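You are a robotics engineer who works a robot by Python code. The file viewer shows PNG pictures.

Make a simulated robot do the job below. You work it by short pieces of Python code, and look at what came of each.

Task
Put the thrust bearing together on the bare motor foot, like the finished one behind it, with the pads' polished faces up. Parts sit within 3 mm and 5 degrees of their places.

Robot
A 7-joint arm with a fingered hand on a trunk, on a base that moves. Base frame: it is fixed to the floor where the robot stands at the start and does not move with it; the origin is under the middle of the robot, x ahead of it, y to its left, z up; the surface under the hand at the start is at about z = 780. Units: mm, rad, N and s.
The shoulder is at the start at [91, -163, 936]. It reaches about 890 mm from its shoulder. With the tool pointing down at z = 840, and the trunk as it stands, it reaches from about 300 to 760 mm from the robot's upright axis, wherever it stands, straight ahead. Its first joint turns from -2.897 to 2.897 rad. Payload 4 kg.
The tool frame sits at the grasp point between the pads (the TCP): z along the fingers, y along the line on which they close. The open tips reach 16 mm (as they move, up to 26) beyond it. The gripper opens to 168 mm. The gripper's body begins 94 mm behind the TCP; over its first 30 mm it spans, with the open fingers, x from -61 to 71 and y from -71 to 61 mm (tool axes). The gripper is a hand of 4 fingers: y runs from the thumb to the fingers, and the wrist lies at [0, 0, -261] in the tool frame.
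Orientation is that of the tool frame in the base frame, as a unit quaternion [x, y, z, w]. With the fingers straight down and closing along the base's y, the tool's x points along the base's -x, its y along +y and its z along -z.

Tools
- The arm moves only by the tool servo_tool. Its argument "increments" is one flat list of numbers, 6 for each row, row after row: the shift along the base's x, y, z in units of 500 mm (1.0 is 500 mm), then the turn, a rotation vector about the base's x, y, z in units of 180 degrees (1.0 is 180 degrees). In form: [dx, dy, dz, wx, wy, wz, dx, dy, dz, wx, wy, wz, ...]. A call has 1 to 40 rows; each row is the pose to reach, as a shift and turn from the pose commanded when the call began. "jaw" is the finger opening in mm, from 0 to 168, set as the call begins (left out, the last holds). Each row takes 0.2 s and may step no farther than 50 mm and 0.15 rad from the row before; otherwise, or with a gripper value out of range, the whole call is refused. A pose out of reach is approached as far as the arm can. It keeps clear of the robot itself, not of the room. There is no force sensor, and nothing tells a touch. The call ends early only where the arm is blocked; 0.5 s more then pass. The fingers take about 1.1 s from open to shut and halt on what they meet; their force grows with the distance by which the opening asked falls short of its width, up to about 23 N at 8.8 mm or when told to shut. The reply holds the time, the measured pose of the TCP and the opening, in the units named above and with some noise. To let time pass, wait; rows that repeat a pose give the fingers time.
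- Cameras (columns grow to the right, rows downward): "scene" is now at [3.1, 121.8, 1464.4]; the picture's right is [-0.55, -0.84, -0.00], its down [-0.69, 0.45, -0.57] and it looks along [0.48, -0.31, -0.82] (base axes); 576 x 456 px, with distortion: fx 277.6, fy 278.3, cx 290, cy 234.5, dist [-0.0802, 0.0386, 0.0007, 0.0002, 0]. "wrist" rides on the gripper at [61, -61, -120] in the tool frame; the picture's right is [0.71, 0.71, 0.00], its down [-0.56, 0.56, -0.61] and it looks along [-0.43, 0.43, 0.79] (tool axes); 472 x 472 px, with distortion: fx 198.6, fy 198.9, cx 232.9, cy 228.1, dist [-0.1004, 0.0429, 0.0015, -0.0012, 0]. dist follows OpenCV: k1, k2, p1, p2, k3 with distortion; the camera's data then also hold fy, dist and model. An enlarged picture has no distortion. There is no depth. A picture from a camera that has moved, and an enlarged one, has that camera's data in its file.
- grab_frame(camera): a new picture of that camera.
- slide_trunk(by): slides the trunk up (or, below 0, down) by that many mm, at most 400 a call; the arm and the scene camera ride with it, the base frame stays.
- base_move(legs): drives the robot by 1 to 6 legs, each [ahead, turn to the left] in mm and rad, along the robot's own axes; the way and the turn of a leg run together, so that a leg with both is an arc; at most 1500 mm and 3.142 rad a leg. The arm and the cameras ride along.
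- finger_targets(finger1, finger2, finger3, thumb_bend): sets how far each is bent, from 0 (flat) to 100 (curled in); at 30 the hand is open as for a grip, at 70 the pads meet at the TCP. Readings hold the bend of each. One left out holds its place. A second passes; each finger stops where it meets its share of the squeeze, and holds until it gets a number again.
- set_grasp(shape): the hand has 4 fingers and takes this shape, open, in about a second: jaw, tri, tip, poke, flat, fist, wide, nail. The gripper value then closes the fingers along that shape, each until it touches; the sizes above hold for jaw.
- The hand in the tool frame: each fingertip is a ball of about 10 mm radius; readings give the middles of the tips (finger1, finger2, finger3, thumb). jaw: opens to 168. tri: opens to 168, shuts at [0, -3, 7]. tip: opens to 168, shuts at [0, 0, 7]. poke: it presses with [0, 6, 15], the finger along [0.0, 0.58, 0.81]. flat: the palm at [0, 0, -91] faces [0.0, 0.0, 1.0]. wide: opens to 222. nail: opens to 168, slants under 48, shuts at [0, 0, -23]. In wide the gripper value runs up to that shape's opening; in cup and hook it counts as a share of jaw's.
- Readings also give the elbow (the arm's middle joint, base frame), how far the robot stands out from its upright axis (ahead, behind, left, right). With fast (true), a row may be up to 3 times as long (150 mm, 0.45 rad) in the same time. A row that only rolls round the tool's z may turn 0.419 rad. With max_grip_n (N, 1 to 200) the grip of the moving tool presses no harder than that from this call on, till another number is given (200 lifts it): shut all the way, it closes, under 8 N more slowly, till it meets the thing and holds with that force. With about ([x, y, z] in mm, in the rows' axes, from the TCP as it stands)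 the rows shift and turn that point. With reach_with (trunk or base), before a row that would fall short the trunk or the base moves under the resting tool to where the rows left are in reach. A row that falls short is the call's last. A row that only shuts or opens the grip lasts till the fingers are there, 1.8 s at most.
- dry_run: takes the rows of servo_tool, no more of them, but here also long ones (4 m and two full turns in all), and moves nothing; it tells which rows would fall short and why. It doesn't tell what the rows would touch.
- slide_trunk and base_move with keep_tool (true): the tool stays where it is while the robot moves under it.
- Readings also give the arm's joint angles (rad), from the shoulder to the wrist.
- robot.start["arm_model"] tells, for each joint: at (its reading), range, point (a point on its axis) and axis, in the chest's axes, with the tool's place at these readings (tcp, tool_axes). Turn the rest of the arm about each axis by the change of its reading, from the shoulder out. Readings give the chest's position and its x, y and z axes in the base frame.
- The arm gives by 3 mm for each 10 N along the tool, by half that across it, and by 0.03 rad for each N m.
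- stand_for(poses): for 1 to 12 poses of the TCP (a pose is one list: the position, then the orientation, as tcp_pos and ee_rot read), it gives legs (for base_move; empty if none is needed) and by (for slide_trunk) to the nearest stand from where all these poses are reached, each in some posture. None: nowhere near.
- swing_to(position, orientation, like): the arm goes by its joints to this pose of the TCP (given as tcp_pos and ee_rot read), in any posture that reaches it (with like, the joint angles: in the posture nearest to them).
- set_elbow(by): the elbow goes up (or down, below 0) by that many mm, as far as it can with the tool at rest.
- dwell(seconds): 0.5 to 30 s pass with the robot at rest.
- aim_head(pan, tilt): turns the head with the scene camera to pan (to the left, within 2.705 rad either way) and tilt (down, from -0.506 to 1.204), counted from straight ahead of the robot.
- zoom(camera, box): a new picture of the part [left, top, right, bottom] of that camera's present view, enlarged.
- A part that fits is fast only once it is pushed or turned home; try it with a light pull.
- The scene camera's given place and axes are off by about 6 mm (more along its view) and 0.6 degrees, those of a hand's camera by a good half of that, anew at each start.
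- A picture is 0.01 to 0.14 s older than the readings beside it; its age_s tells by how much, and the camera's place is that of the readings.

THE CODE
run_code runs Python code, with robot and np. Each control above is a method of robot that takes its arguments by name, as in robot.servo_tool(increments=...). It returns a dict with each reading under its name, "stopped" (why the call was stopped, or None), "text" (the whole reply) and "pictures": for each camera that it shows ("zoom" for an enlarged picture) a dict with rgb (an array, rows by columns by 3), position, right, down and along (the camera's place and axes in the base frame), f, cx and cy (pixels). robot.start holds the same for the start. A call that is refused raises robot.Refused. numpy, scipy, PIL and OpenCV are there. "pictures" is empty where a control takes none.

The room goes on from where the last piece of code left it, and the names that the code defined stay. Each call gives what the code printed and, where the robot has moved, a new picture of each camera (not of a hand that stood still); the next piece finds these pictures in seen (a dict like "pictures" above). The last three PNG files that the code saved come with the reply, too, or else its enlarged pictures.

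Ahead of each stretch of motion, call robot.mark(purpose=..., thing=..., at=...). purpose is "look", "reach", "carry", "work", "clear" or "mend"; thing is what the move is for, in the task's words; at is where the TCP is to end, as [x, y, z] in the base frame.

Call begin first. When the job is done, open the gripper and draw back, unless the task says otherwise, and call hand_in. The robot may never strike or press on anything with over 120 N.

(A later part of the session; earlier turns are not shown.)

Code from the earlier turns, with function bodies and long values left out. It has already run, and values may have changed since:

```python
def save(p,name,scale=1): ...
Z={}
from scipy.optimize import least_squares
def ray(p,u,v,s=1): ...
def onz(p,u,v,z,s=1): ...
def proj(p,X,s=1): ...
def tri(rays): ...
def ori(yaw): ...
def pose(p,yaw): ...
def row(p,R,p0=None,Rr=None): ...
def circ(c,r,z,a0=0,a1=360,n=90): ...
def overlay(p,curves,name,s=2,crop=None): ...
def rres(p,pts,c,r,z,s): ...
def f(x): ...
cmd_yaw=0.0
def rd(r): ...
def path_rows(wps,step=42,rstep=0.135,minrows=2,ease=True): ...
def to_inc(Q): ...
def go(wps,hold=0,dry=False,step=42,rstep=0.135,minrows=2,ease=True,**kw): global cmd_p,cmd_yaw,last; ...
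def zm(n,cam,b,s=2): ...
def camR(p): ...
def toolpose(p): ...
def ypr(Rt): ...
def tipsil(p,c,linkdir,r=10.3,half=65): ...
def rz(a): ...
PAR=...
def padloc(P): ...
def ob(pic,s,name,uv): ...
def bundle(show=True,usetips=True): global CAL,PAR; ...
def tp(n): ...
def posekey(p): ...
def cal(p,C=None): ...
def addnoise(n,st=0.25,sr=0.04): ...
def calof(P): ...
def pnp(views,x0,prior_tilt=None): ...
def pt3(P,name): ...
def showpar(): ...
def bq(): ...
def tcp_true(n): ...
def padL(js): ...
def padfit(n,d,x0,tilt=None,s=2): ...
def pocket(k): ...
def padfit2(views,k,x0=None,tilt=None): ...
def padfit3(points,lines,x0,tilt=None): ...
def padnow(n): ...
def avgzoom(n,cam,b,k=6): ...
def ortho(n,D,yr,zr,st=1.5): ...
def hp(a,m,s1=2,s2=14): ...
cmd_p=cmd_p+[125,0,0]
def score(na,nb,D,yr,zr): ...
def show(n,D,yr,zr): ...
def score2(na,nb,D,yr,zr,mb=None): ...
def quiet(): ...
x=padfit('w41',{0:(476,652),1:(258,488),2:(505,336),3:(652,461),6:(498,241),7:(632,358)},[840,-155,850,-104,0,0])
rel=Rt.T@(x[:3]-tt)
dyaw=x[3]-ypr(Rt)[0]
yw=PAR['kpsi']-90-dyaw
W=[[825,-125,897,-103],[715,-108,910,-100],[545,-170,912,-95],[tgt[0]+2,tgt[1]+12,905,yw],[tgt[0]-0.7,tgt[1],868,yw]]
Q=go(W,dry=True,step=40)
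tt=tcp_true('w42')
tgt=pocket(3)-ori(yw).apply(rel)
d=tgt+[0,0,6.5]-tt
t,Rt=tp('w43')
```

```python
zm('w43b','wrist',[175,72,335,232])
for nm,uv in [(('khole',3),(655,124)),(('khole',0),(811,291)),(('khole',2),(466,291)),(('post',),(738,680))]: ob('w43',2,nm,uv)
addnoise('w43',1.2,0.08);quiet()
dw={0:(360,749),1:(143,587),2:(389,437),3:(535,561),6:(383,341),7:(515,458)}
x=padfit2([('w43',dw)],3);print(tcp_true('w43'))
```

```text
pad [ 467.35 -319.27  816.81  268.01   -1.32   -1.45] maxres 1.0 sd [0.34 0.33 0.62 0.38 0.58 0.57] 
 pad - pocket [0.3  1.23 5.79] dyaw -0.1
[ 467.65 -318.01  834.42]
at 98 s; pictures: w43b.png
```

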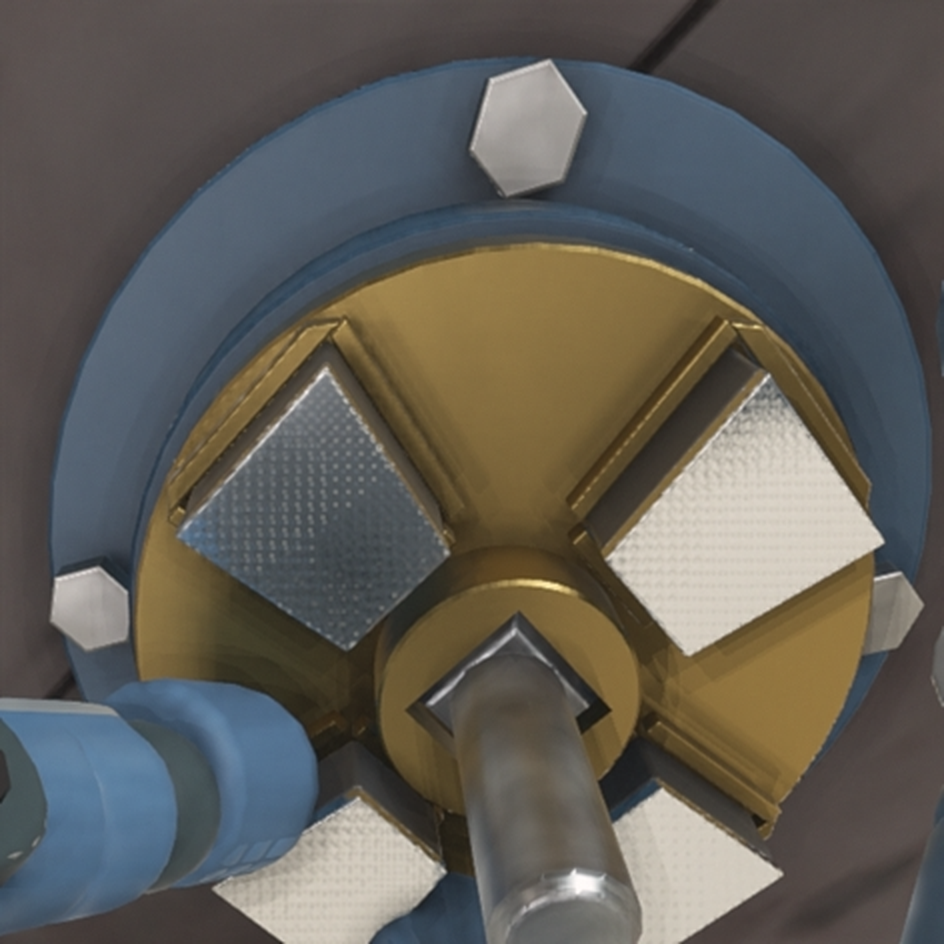

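```python
for nm,uv in [(('bolt',3),(528,129)),(('bolt',2),(90,608)),(('kp',2,-1),(331,337)),(('kp',1,1),(737,337))]: ob('w43b',2,nm,uv)
for nm,uv in [(('bolt',2),(857,574)),(('bolt',3),(428,803)),(('post',),(561,196))]: ob('s43',2,nm,uv)
addnoise('s43',1.5,0.05);quiet()
x=padfit2([('w43',dw)],3);x=padfit2([('w43',dw),('s43',{2:(656,336),3:(598,265),6:(646,393)})],3);print(tcp_true('w43'))
e=x[:3]-pocket(3)
r=go([list(cmd_p+[-e[0]*0.8,-e[1]*0.8,-1.0])+[cmd_yaw]],minrows=2,ease=False)
zm('w44','wrist',[195,160,295,260]);t,Rt=tp('w44')
```

```text
pad [ 467.48 -319.28  816.68  268.02   -1.32   -1.43] maxres 1.0 sd [0.34 0.33 0.62 0.38 0.58 0.57] 
 pad - pocket [0.43 1.22 5.64] dyaw -0.1
pad [ 467.37 -319.2   816.87  268.17   -1.22   -1.32] maxres 3.12 sd [0.34 0.32 0.6  0.37 0.56 0.56] 
 pad - pocket [0.32 1.3  5.83] dyaw 0.05
[ 467.74 -318.04  834.27]
t 99.0 stop None tcp [467.1, -320.4, 833.3] cmd [ 466.05 -318.91  831.22] yaw/pitch/roll [-91.62  -0.33  -0.16] cmdyaw -91.51 gap 19.7 bend [27.0, 67.0, 27.0, 65.0]
  tips [[96.3, -0.4, 4.6], [0.5, 15.9, 6.1], [-97.7, 0.0, 5.0], [0.7, -18.3, 5.6]] j [1.454, -0.929, 0.377, 2.238, 0.007, 0.527, -0.501] trunk [-574.0, 16.0]
w44 tool [ 467.12 -319.04  831.87] ypr [-91.76  -0.19  -0.22] err [ 1.07 -0.13  0.66]
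at 99 s; pictures: scene, wrist, w44.png
```

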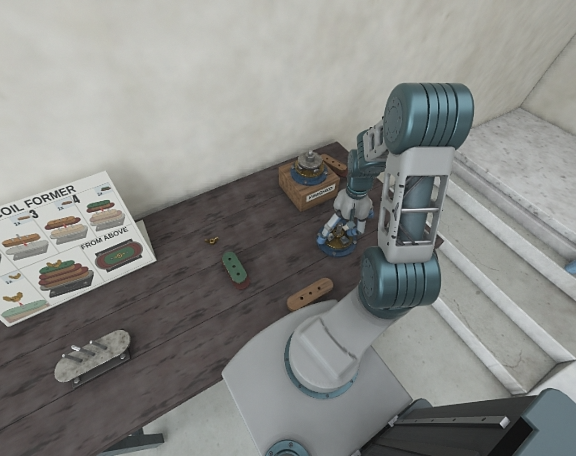

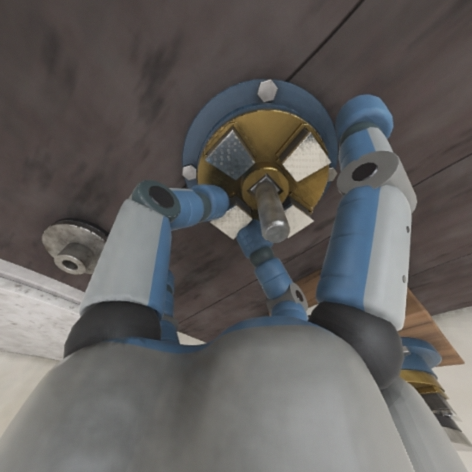

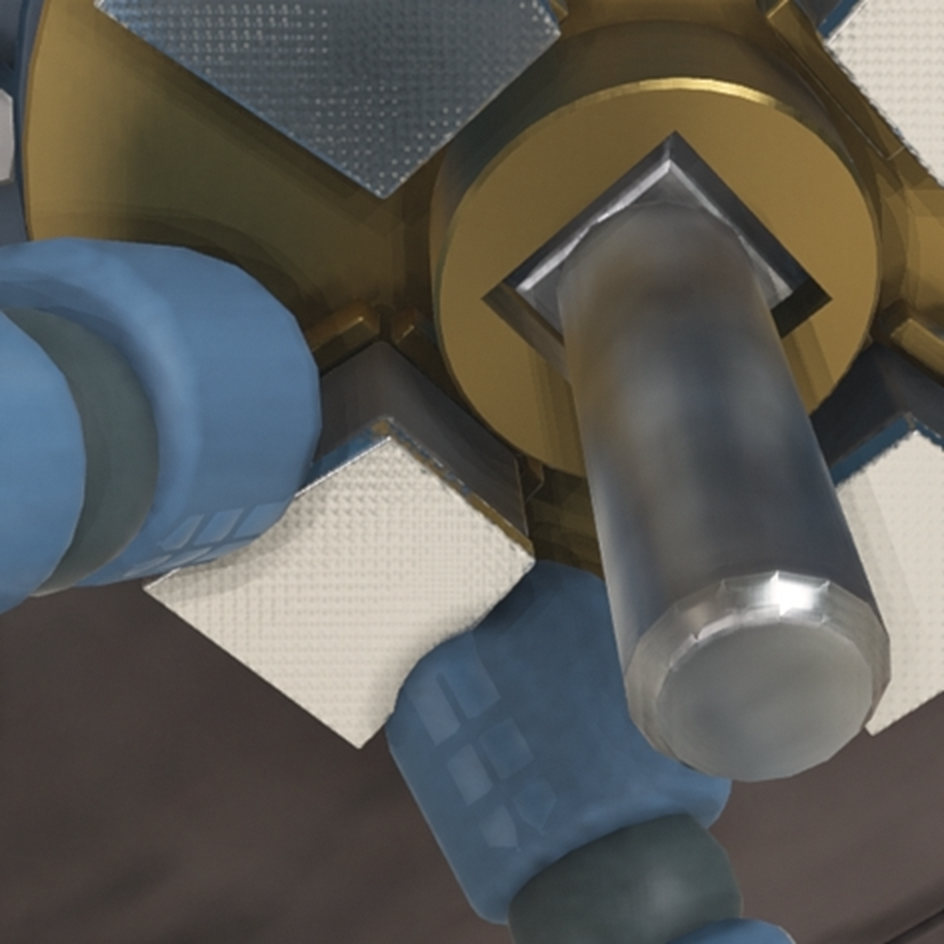

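```python
for nm,uv in [(('khole',3),(674,130)),(('khole',0),(833,299)),(('khole',2),(482,299)),(('post',),(764,699))]: ob('w44',2,nm,uv)
addnoise('w44',1.2,0.08);quiet()
x=padfit2([('w44',dw)],3);e=x[:3]-pocket(3)
if np.abs(e[:2]).max()<0.75:
    r=go([list(cmd_p+[-e[0]*0.5,-e[1]*0.5,-e[2]-0.3])+[cmd_yaw]],step=2.2,ease=False)
    zm('w45','wrist',[195,160,295,260]);t,Rt=tp('w45');zm('s45','scene',[316,214,366,258])
```

```text
pad [ 466.84 -320.35  814.56  267.89   -1.31   -1.42] maxres 1.0 sd [0.34 0.33 0.62 0.38 0.58 0.57] 
 pad - pocket [-0.21  0.15  3.52] dyaw -0.24
t 99.6 stop None tcp [467.7, -321.3, 829.6] cmd [ 466.15 -318.98  827.4 ] yaw/pitch/roll [-91.62  -0.33  -0.16] cmdyaw -91.51 gap 19.7 bend [27.0, 67.0, 27.0, 65.0]
  tips [[96.3, -0.4, 4.6], [0.5, 15.9, 6.1], [-97.7, 0.0, 5.0], [0.7, -18.3, 5.6]] j [1.456, -0.925, 0.391, 2.236, 0.005, 0.515, -0.504] trunk [-574.0, 16.0]
w45 tool [ 468.07 -319.8   827.82] ypr [-91.7   -0.16  -0.13] err [ 1.92 -0.82  0.43]
at 100 s; pictures: scene, wrist, w45.png, s45.png
```

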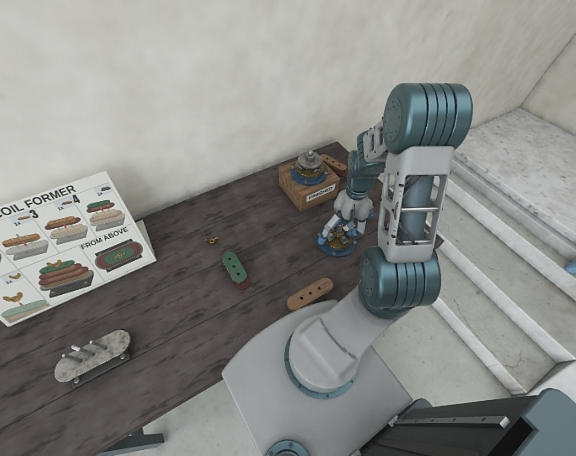

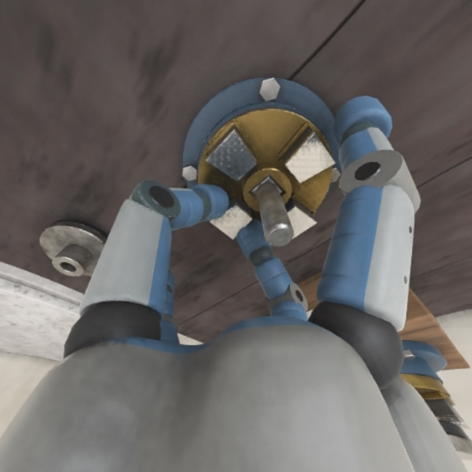

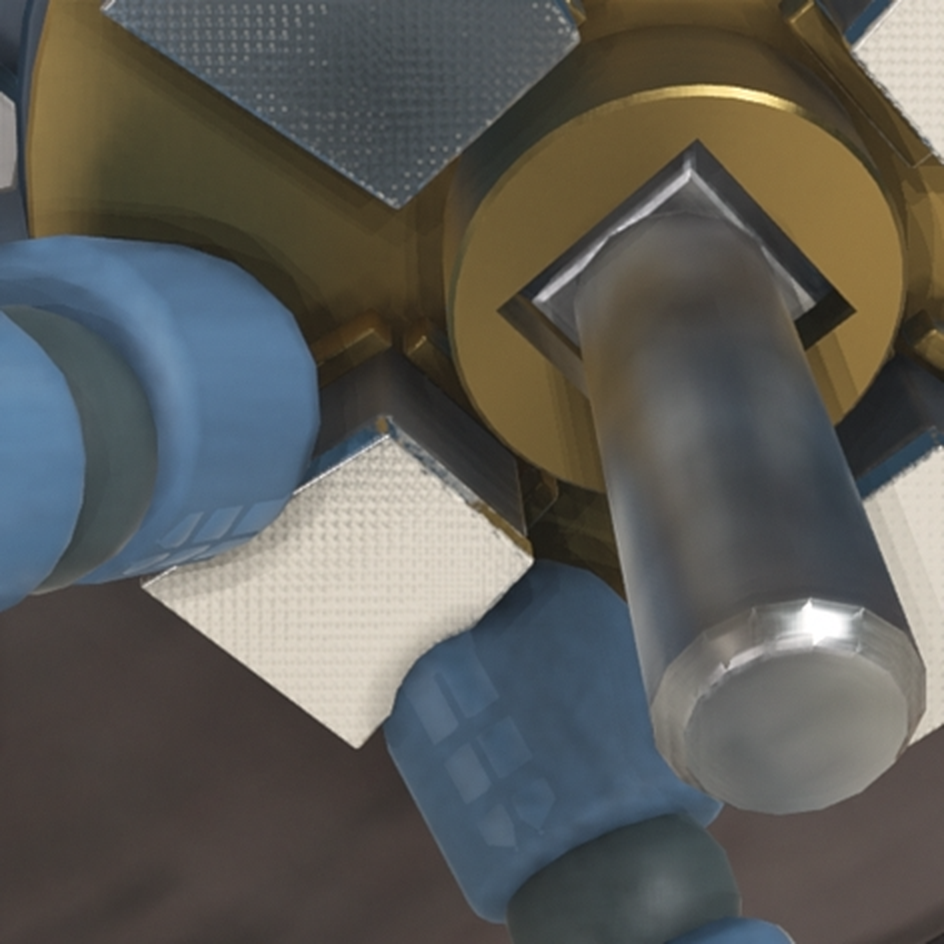

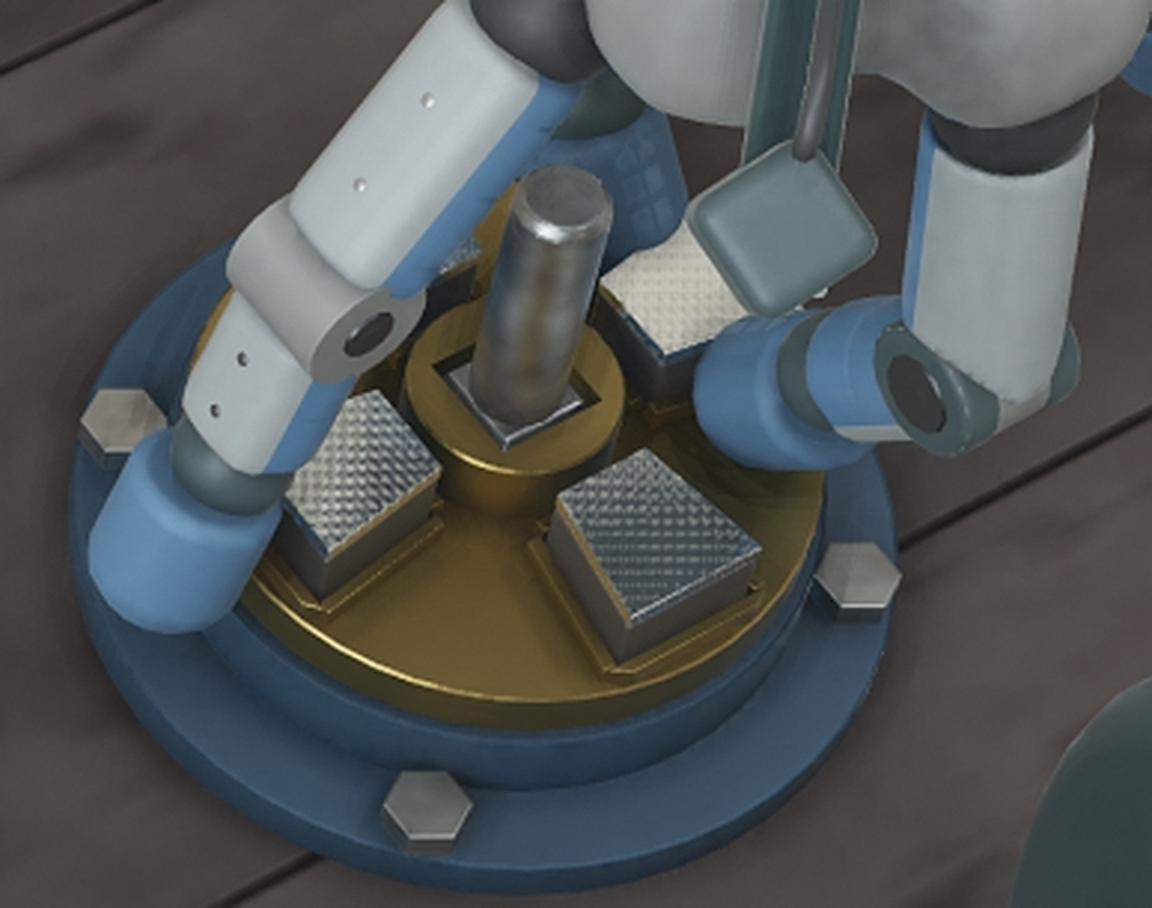

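```python
for nm,uv in [(('khole',3),(696,139)),(('khole',0),(857,311)),(('khole',2),(498,311)),(('post',),(797,730))]: ob('w45',2,nm,uv)
addnoise('w45',1.2,0.08);quiet()
x=padfit2([('w45',{0:(358,749),1:(141,586),2:(387,437),3:(534,561)})],3);e=x[:3]-pocket(3)
if e[2]<1.2:
    robot.mark(purpose='clear',thing='pad (far, by the wall)',at=[466,-322,900])
    r=go([list(cmd_p)+[cmd_yaw]],minrows=1,jaw=32)
    r=go([[466.2,-319.5,865,-91.5],[463,-328,903,-89]],step=32)
    r=robot.set_grasp(shape='jaw');last=r;rd(r)
    zm('w46','wrist',[188,68,328,208]);t,Rt=tp('w46');zm('s46','scene',[316,214,366,258]);zm('s46run','scene',[378,210,422,248])
```

```text
pad [ 466.73 -321.32  811.32  268.13   -0.62   -0.6 ] maxres 0.73 sd [0.58 0.66 0.92 0.45 0.98 0.93] 
 pad - pocket [-0.37 -0.81  0.29] dyaw -0.0
t 101.0 stop None tcp [466.2, -321.6, 829.8] cmd [ 466.15 -318.98  827.4 ] yaw/pitch/roll [-91.62  -0.33  -0.16] cmdyaw -91.51 gap 33.1 bend [6.0, 62.0, 7.0, 62.0]
  tips [[122.5, 0.0, -12.5], [-0.2, 26.0, 6.1], [-121.8, 0.7, -11.6], [0.8, -26.1, 6.7]] j [1.456, -0.927, 0.391, 2.238, 0.007, 0.515, -0.504] trunk [-574.0, 16.0]
t 102.4 stop None tcp [464.3, -328.4, 906.1] cmd [ 463. -328.  903.] yaw/pitch/roll [-88.87  -0.16  -0.16] cmdyaw -89.0 gap 33.1 bend [5.0, 62.0, 4.0, 62.0]
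  tips [[123.9, 0.1, -13.0], [-0.2, 26.0, 6.1], [-123.4, -0.2, -12.6], [0.8, -26.1, 6.7]] j [1.459, -0.904, 0.175, 2.189, 0.005, 0.78, -0.579] trunk [-574.0, 16.0]
t 103.3 stop None tcp [464.3, -328.4, 905.9] cmd [ 463. -328.  903.] yaw/pitch/roll [-89.03  -0.16  -0.16] cmdyaw -89.0 gap 167.8 bend [30.0, 31.0, 29.0, 30.0]
  tips [[94.4, -0.3, 6.3], [-0.2, 92.1, 8.0], [-94.6, 0.3, 5.9], [-0.7, -93.0, 7.6]] j [1.459, -0.904, 0.176, 2.189, 0.007, 0.778, -0.579] trunk [-574.0, 16.0]
w46 tool [ 463.66 -327.22  905.29] ypr [-88.98  -0.1   -0.29] err [0.66 0.78 2.29]
at 103 s; pictures: scene, wrist, w46.png, s46.png, s46run.png
```

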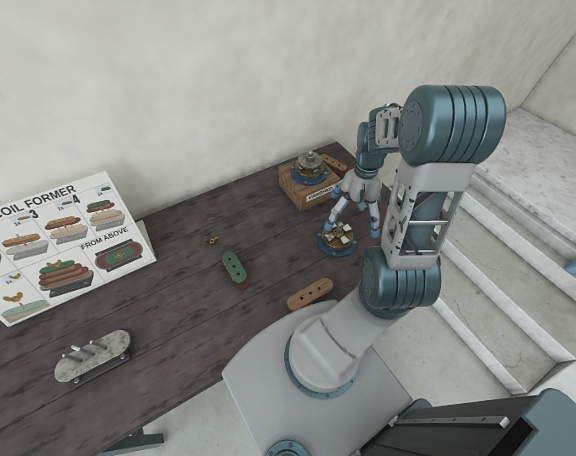

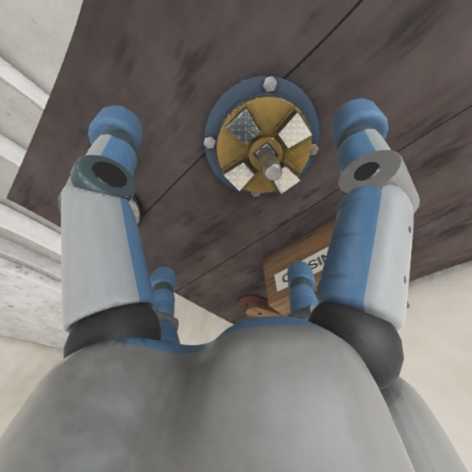

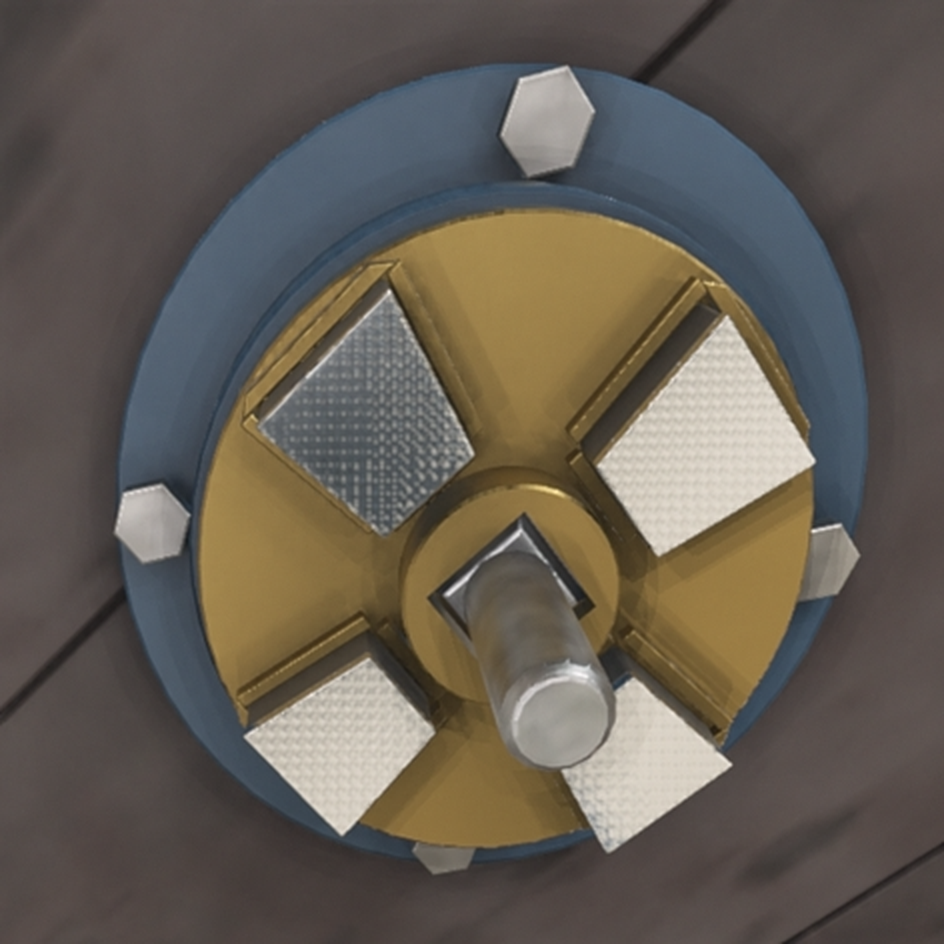

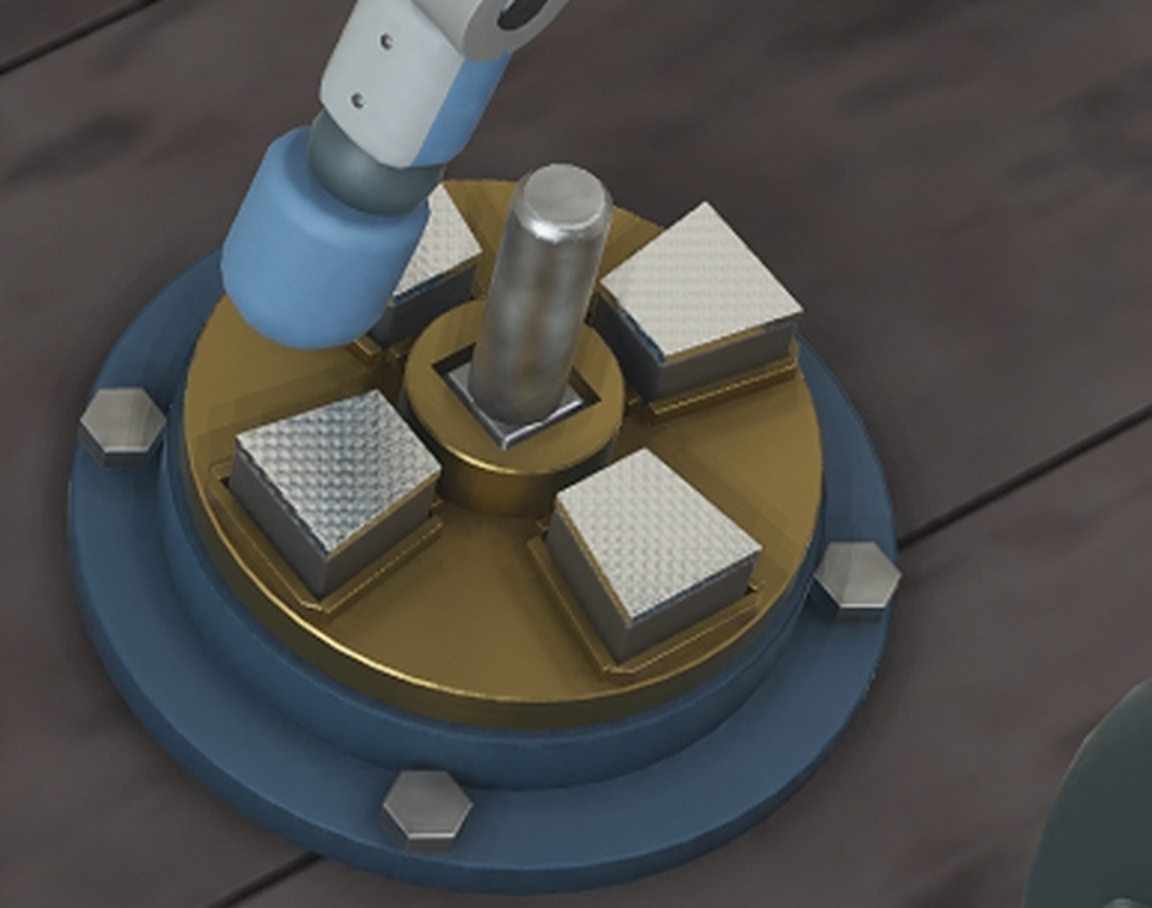

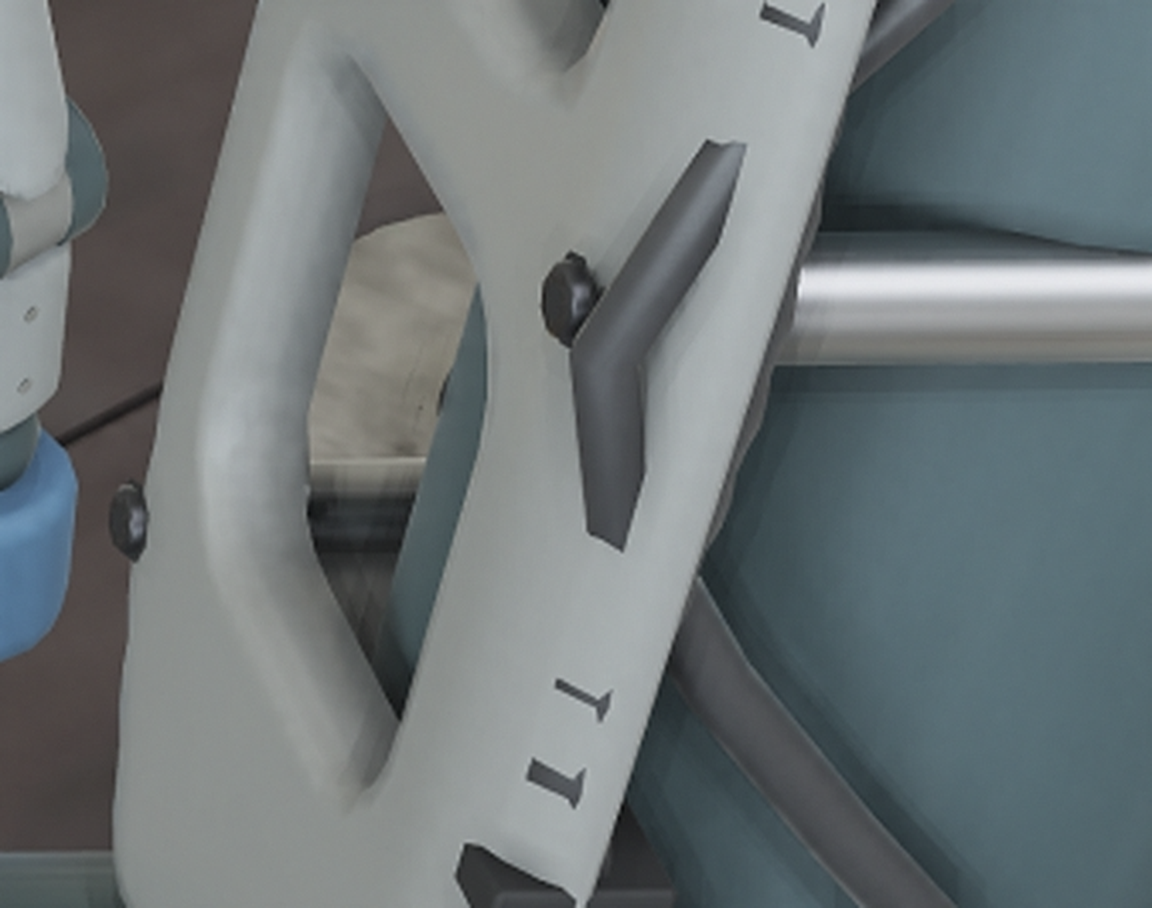

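```python
for nm,uv in [(('khole',3),(524,512)),(('khole',0),(595,606)),(('khole',2),(428,598)),(('post',),(561,725)),(('bolt',3),(548,123)),(('bolt',2),(152,523))]: ob('w46',2,nm,uv)
addnoise('w46',1.2,0.08);quiet()
for k,d in {2:{1:(390,289),0:(257,429),3:(383,539),2:(475,456)},1:{0:(728,314),1:(816,463),2:(658,557),3:(594,461)},3:{2:(371,657),3:(436,730),0:(343,837),1:(243,736)},0:{3:(636,677),0:(733,764),1:(609,854)}}.items():
    x,e,sd=pnp([('w46',2,padL(list(d)),list(d.values()))],list(pocket(k))+[PAR['kpsi']+90*k,0,0],3);print(k,x[:3]-pocket(k),round(x[3]-PAR['kpsi']-90*k,2),x[4:],round(e,1))
zt=PAR['zt']
E=dict(top=[('run',1.5,[(260,325),(300,410),(440,464),(380,229),(285,270),(530,452)]),('wrun',1.8,[(150,300),(290,133),(683,560),(545,735),(400,688),(180,440),(500,227),(620,375)]),('w10run',2,[(10,100),(250,175),(510,430),(610,690),(450,873),(200,790),(50,675)])],
 bot=[('run',1.5,[(440,497),(300,445),(251,370)]),('wrun',1.8,[(712,560),(640,355),(560,255)]),('w10run',2,[(665,680),(560,410),(400,250)])],
 ht=[('run',1.5,[(383,285),(511,292),(440,241),(450,335)]),('wrun',1.8,[(231,400),(300,333),(452,510),(400,579),(300,535)]),('w10run',2,[(20,381),(200,488),(273,630),(215,699),(60,640)])],
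 hb=[('run',1.5,[(430,387),(380,370)]),('wrun',1.8,[(527,510),(470,390)]),('w10run',2,[(395,610),(300,440)])],
 hole=[('run',1.5,[(413,287),(479,290),(445,265),(448,310)]),('wrun',1.8,[(288,430),(320,397),(401,490),(370,524)]),('w10run',2,[(30,505),(65,465),(195,590),(160,629)])])
def f(x):
    c=x[:2];g=dict(top=(x[2],x[3]),bot=(x[2],0),ht=(x[4],x[5]),hb=(x[4],x[3]),hole=(x[6],x[5]));res=[]
    for k,L in E.items():
        for n,s,pts in L: res+=rres(cal(Z[n]),pts,c,g[k][0],zt+g[k][1],s)
    return res
s=least_squares(f,[385,-495,42,11,16,30,8],loss='soft_l1');RUN=s.x;print('runner x,y,R,t,hubR,H,holeR',RUN,np.std(s.fun))
```

```text
2 [-0.75 -0.12  1.21] -0.21 [-1.24  1.58] 1.1
1 [ 0.55 -0.21  0.46] -1.02 [-0.01 -2.76] 1.2
3 [-1.43 -0.37  1.66] -0.03 [-1.18 -1.04] 0.9
0 [ 0.22 -0.69  0.93] -0.11 [ 1.32 -1.02] 0.4
runner x,y,R,t,hubR,H,holeR [ 385.85 -494.52   40.83   10.44   15.78   30.46    8.06] 0.43885630261014713
at 103 s; pictures: none, as the robot has not moved
```

```python
W=[[425,-420,895,-101],[386,-492,858,-112],[385.2,-494.3,840,-112]]
go(W,dry=True)
robot.mark(purpose='reach',thing='steel runner',at=[386,-495,811])
r=go(W,step=36,jaw=52,max_grip_n=200)
zm('w47','wrist',[173,135,293,255]);t,Rt=tp('w47')
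```

```text
8 every row is in reach
fingertips at the last pose, as now bent (base frame): [[422.0, -409.0, 836.0], [472.0, -531.0, 834.0], [351.0, -583.0, 836.0], [300.0, -461.0, 835.0]]
t 105.5 stop None tcp [387.8, -496.9, 842.1] cmd [ 385.2 -494.3  840. ] yaw/pitch/roll [-112.17   -0.03   -0.16] cmdyaw -112.0 gap 52.6 bend [58.0, 57.0, 57.0, 57.0]
  tips [[35.9, -0.3, 7.3], [-0.5, 36.6, 6.9], [-35.6, 0.0, 6.6], [-0.3, -36.0, 7.6]] j [1.607, -0.606, 0.576, 1.838, 0.007, 0.728, -0.621] trunk [-574.0, 16.0]
w47 tool [ 387.59 -495.59  841.16] ypr [-112.08   -0.23   -0.27] err [ 2.39 -1.29  1.16]
at 105 s; pictures: scene, wrist, w47.png
```

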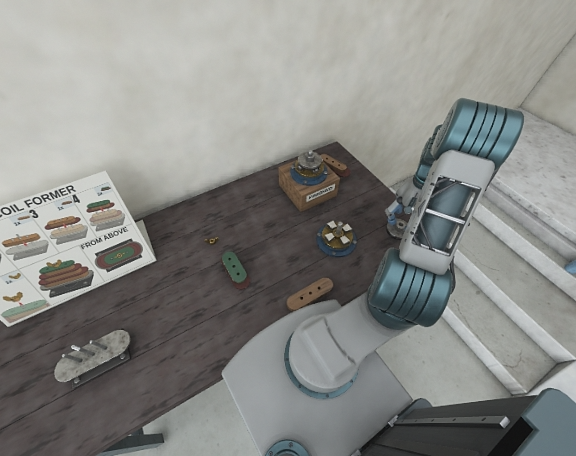

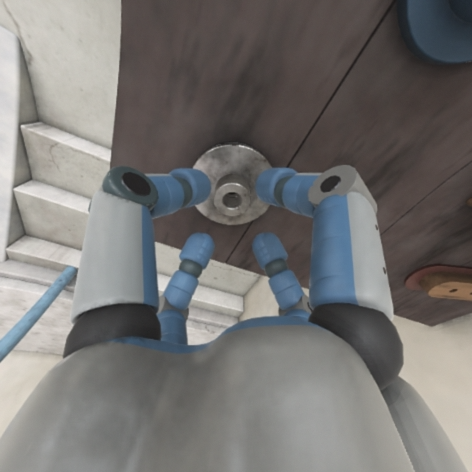

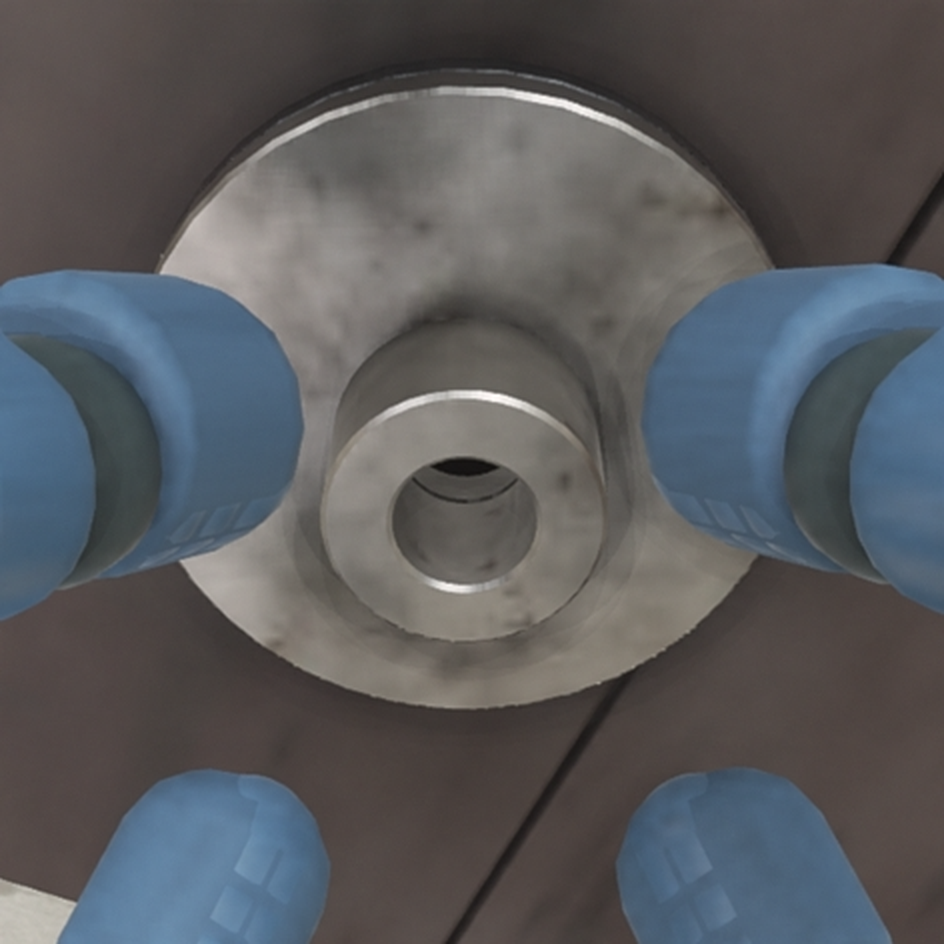

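```python
def runfit(n,hole,ht,top,z0=None,free=False,bot=[]):
    p=cal(Z[n])
    def f(x):
        c=x[:2];z=x[2] if z0 is None else z0;hr,hR=(x[3],x[4]) if free else (RUN[6],RUN[4])
        return rres(p,hole,c,hr,z+RUN[5],2)+rres(p,ht,c,hR,z+RUN[5],2)+rres(p,top,c,RUN[2],z+RUN[3],2)+rres(p,bot,c,RUN[2],z,2)
    tt=tcp_true(n);s=least_squares(f,[tt[0],tt[1],tt[2]-35,8,15.8]);print(s.x,np.round(s.fun,1),'rel',s.x[:3]-tt);return s.x
pts=([(392,520),(538,520),(465,457),(465,586)],[(323,520),(604,520),(465,392),(465,641)],[(465,89),(465,709),(260,153),(670,148),(270,650),(665,650)])
x=runfit('w47',*pts,free=True);x0=runfit('w47',*pts,z0=zt,free=True)
tt=tcp_true('w47');d=np.r_[(x[:2]+x0[:2])/2,810.8]-tt;print(d)
r=go([list(cmd_p+d*[1,1,0.4])+[cmd_yaw],list(cmd_p+d)+[cmd_yaw]],step=10)
zm('w48','wrist',[173,150,293,270]);t,Rt=tp('w48')
```

```text
[ 385.55 -494.32  781.16    8.16   15.71] [-0.1 -0.   0.1 -0.   0.  -0.2  0.1  0.1 -0.1  0.1 -0.2  0.2 -0.  -0. ] rel [ -2.04   1.27 -60.  ]
[ 385.62 -494.51 7965.48    8.18   15.75] [-0.1 -0.   0.1 -0.   0.  -0.2  0.1  0.1 -0.   0.2 -0.1  0.3  0.1  0.1] rel [  -1.97    1.08 7124.33]
[ -2.     1.17 -30.36]
t 107.1 stop None tcp [385.0, -494.0, 811.4] cmd [ 383.2  -493.13  809.64] yaw/pitch/roll [-112.02   -0.13   -0.22] cmdyaw -112.0 gap 51.3 bend [57.0, 58.0, 58.0, 58.0]
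  tips [[35.9, -0.3, 7.3], [-0.5, 36.6, 6.9], [-35.6, 0.0, 6.6], [-0.3, -36.0, 7.6]] j [1.606, -0.599, 0.646, 1.852, 0.005, 0.644, -0.628] trunk [-574.0, 16.0]
w48 tool [ 384.23 -493.9   812.47] ypr [-112.14   -0.09   -0.21] err [ 1.03 -0.77  2.83]
at 107 s; pictures: scene, wrist, w48.png
```

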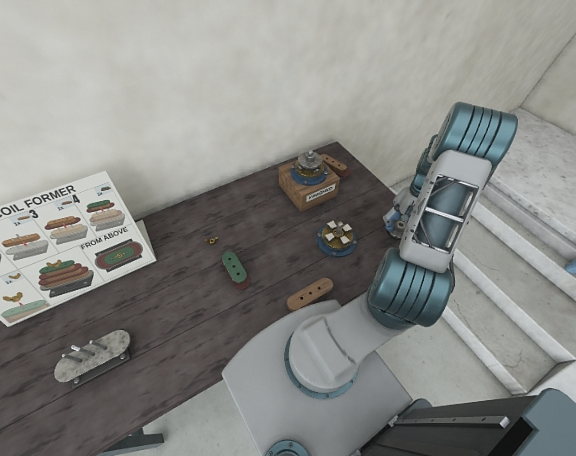

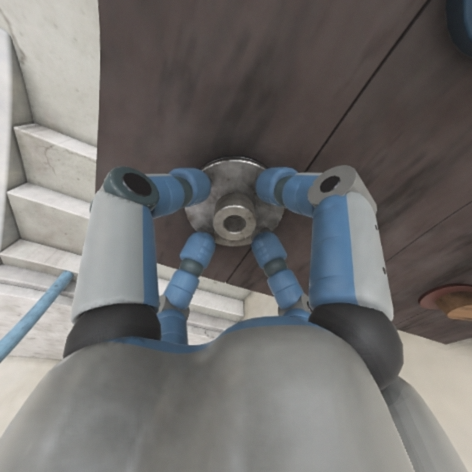

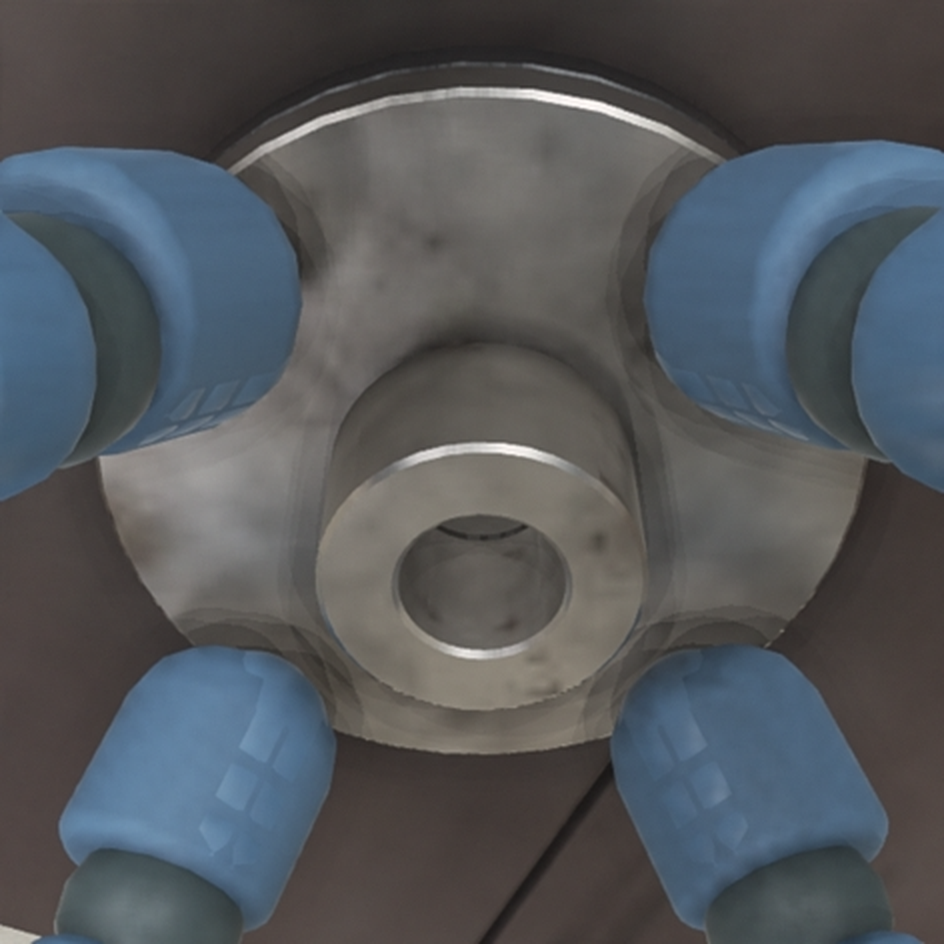

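```python
r=go([list(cmd_p+[0.5,-0.2,-0.5])+[cmd_yaw]],minrows=1,hold=3,jaw=0)
print(r['finger_gap'])
if 24<r['finger_gap']<33:
    robot.mark(purpose='carry',thing='steel runner',at=[468,-288,857])
    r=go([list(cmd_p+[0,0,22])+[cmd_yaw],[398,-462,885,-112],[441,-353,916,-112]],step=26)
    zm('w49run','wrist',[173,150,293,270]);t,Rt=tp('w49run');zm('w49','wrist',[215,25,385,195])
```

```text
t 108.9 stop None tcp [384.8, -494.8, 811.2] cmd [ 383.7  -493.33  809.14] yaw/pitch/roll [-111.92   -0.09   -0.06] cmdyaw -112.0 gap 23.9 bend [64.0, 63.0, 65.0, 65.0]
  tips [[22.5, 0.4, 6.8], [-0.1, 22.6, 7.4], [-20.5, -0.4, 6.5], [-0.2, -21.2, 6.1]] j [1.607, -0.599, 0.649, 1.852, 0.005, 0.641, -0.628] trunk [-574.0, 16.0]
23.9
at 109 s; pictures: scene, wrist
```

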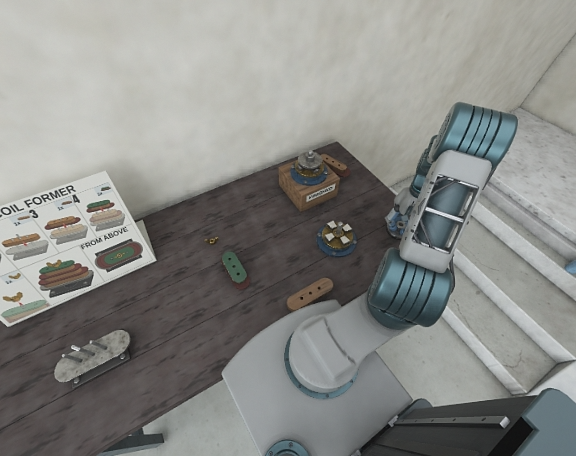

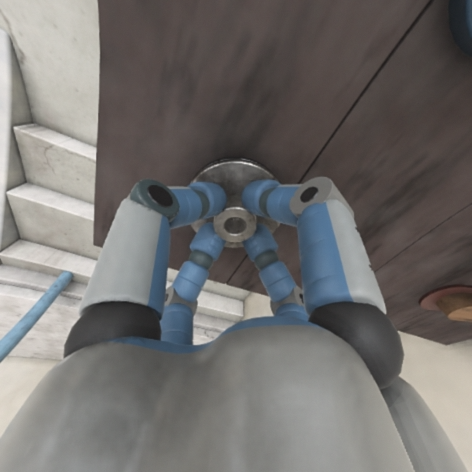

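```python
robot.mark(purpose='carry',thing='steel runner',at=[468,-288,857])
r=go([list(cmd_p+[0,0,22])+[cmd_yaw],[398,-462,885,-112],[441,-353,916,-112]],step=26)
zm('w49run','wrist',[173,150,293,270]);t,Rt=tp('w49run');zm('w49','wrist',[215,25,385,195])
```

```text
t 111.6 stop None tcp [443.0, -353.1, 918.4] cmd [ 441. -353.  916.] yaw/pitch/roll [-112.02   -0.19   -0.13] cmdyaw -112.0 gap 24.0 bend [64.0, 64.0, 65.0, 65.0]
  tips [[21.8, 0.8, 6.9], [-0.1, 22.6, 7.4], [-20.5, -0.4, 6.5], [-0.2, -19.2, 6.4]] j [1.48, -0.829, 0.141, 2.18, 0.007, 0.82, -0.272] trunk [-574.0, 16.0]
w49run tool [ 443.1  -351.11  916.8 ] ypr [-112.08   -0.09   -0.27] err [2.1  1.89 0.8 ]
at 112 s; pictures: scene, wrist, w49run.png, w49.png
```

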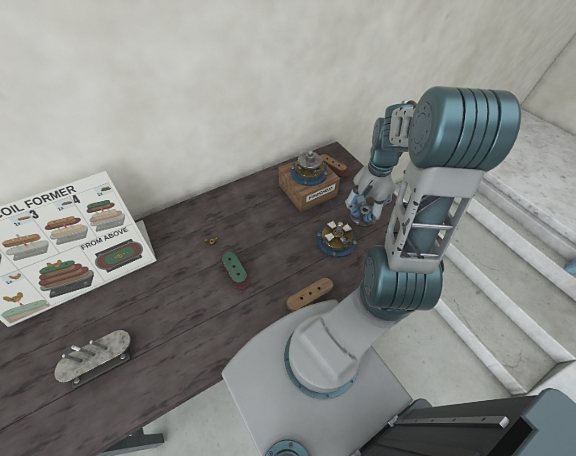

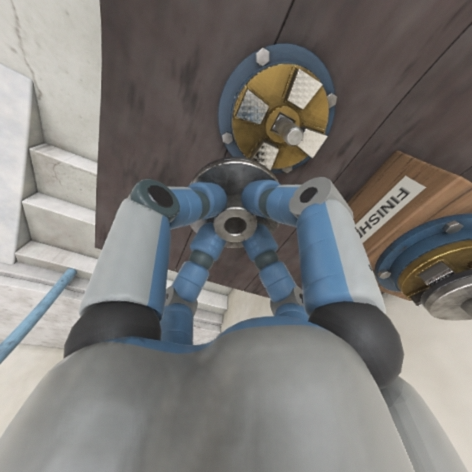

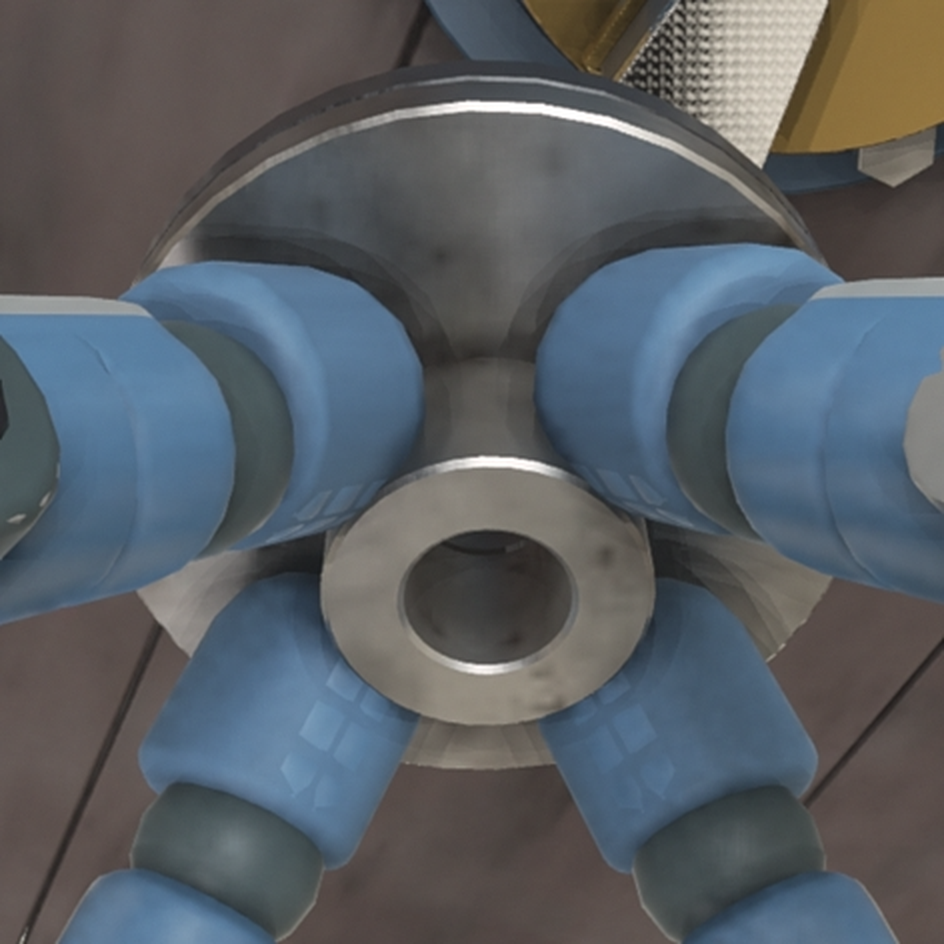

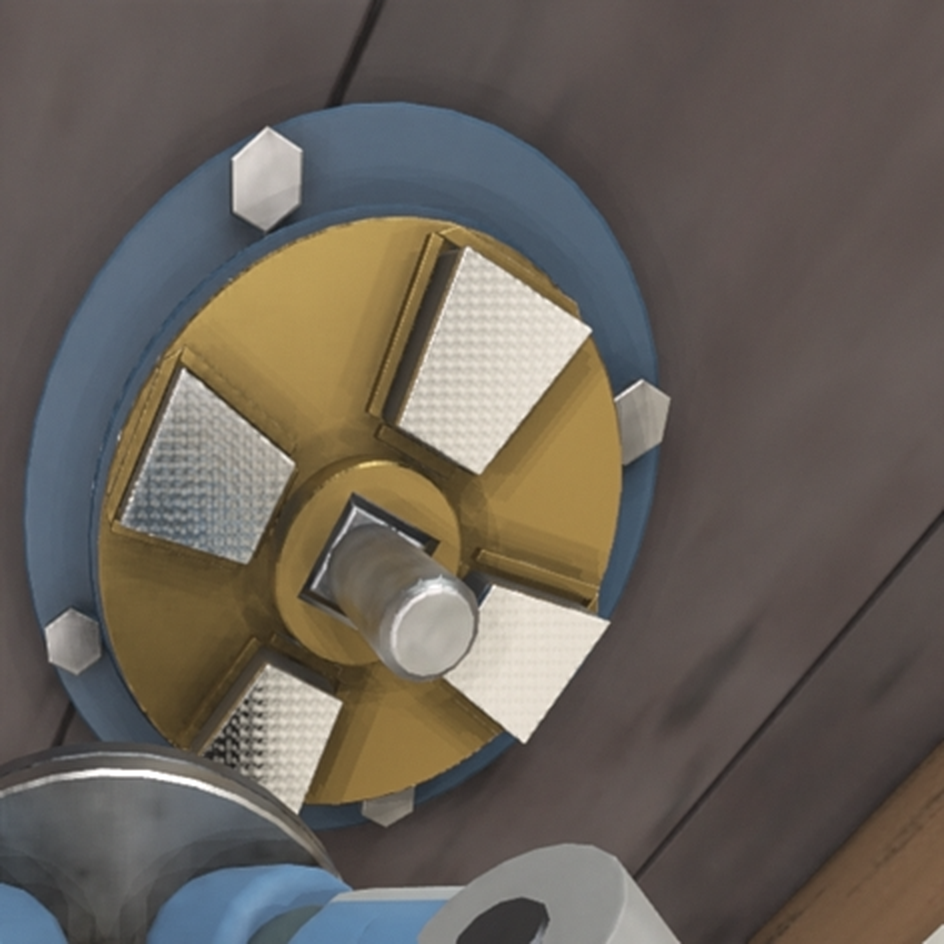

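```python
for nm,uv in [(('khole',3),(353,493)),(('khole',0),(439,543)),(('khole',2),(298,597)),(('post',),(434,634)),(('bolt',3),(267,179)),(('bolt',2),(72,641))]: ob('w49',2,nm,uv)
addnoise('w49',1.2,0.08);quiet();RUN[6]=8.16;RUN[4]=15.72
print('before grip');runfit('w48',[(397,583),(566,583),(482,513),(482,652)],[(316,583),(647,583),(482,443),(482,709)],[(482,88),(482,755),(280,137),(680,135),(150,590),(820,580)])
x=runfit('w49run',[(403,597),(573,597),(488,530),(488,666)],[(321,597),(655,597),(488,457),(488,725)],[(488,102),(488,770),(280,153),(700,155),(160,622),(800,625)])
tt=tcp_true('w49');relr=x[:3]-tt;post=pt3(PAR,('post',));print(tt,post,relr)
d=post+[0,0,4]-x[:3];print(d)
r=go([list(cmd_p+d*[0.85,0.85,0.1])+[cmd_yaw],list(cmd_p+d)+[cmd_yaw]],step=22)
zm('w50','wrist',[168,95,298,225]);t,Rt=tp('w50');zm('s50','scene',[312,195,372,255])
```

```text
before grip
[ 384.88 -494.19  782.45    8.     15.8 ] [-0.  -0.1  0.2  0.1  0.2  0.1  0.2  0.1  0.   0.3 -0.  -0.1 -0.3 -0.2] rel [  0.66  -0.29 -30.02]
[ 444.63 -353.08  888.63    8.     15.8 ] [-0.2  0.1  0.1 -0.2  0.   0.3  0.4  0.1 -0.1  0.5 -0.1 -0.1  0.2 -0.6] rel [  1.38  -0.64 -27.94]
[ 443.25 -352.44  916.57] [ 468.05 -287.49  871.61] [  1.38  -0.64 -27.94]
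[ 23.42  65.59 -13.02]
t 113.4 stop None tcp [464.8, -288.2, 904.8] cmd [ 464.42 -287.41  902.98] yaw/pitch/roll [-112.02   -0.13   -0.22] cmdyaw -112.0 gap 23.6 bend [64.0, 64.0, 65.0, 65.0]
  tips [[21.8, 0.8, 6.9], [-0.1, 22.6, 7.4], [-20.5, -0.4, 6.5], [-0.2, -19.2, 6.4]] j [1.368, -0.908, 0.079, 2.32, 0.005, 0.745, -0.08] trunk [-574.0, 16.0]
w50 tool [ 465.11 -285.73  903.11] ypr [-112.01   -0.15   -0.24] err [0.68 1.68 0.13]
at 113 s; pictures: scene, wrist, w50.png, s50.png
```

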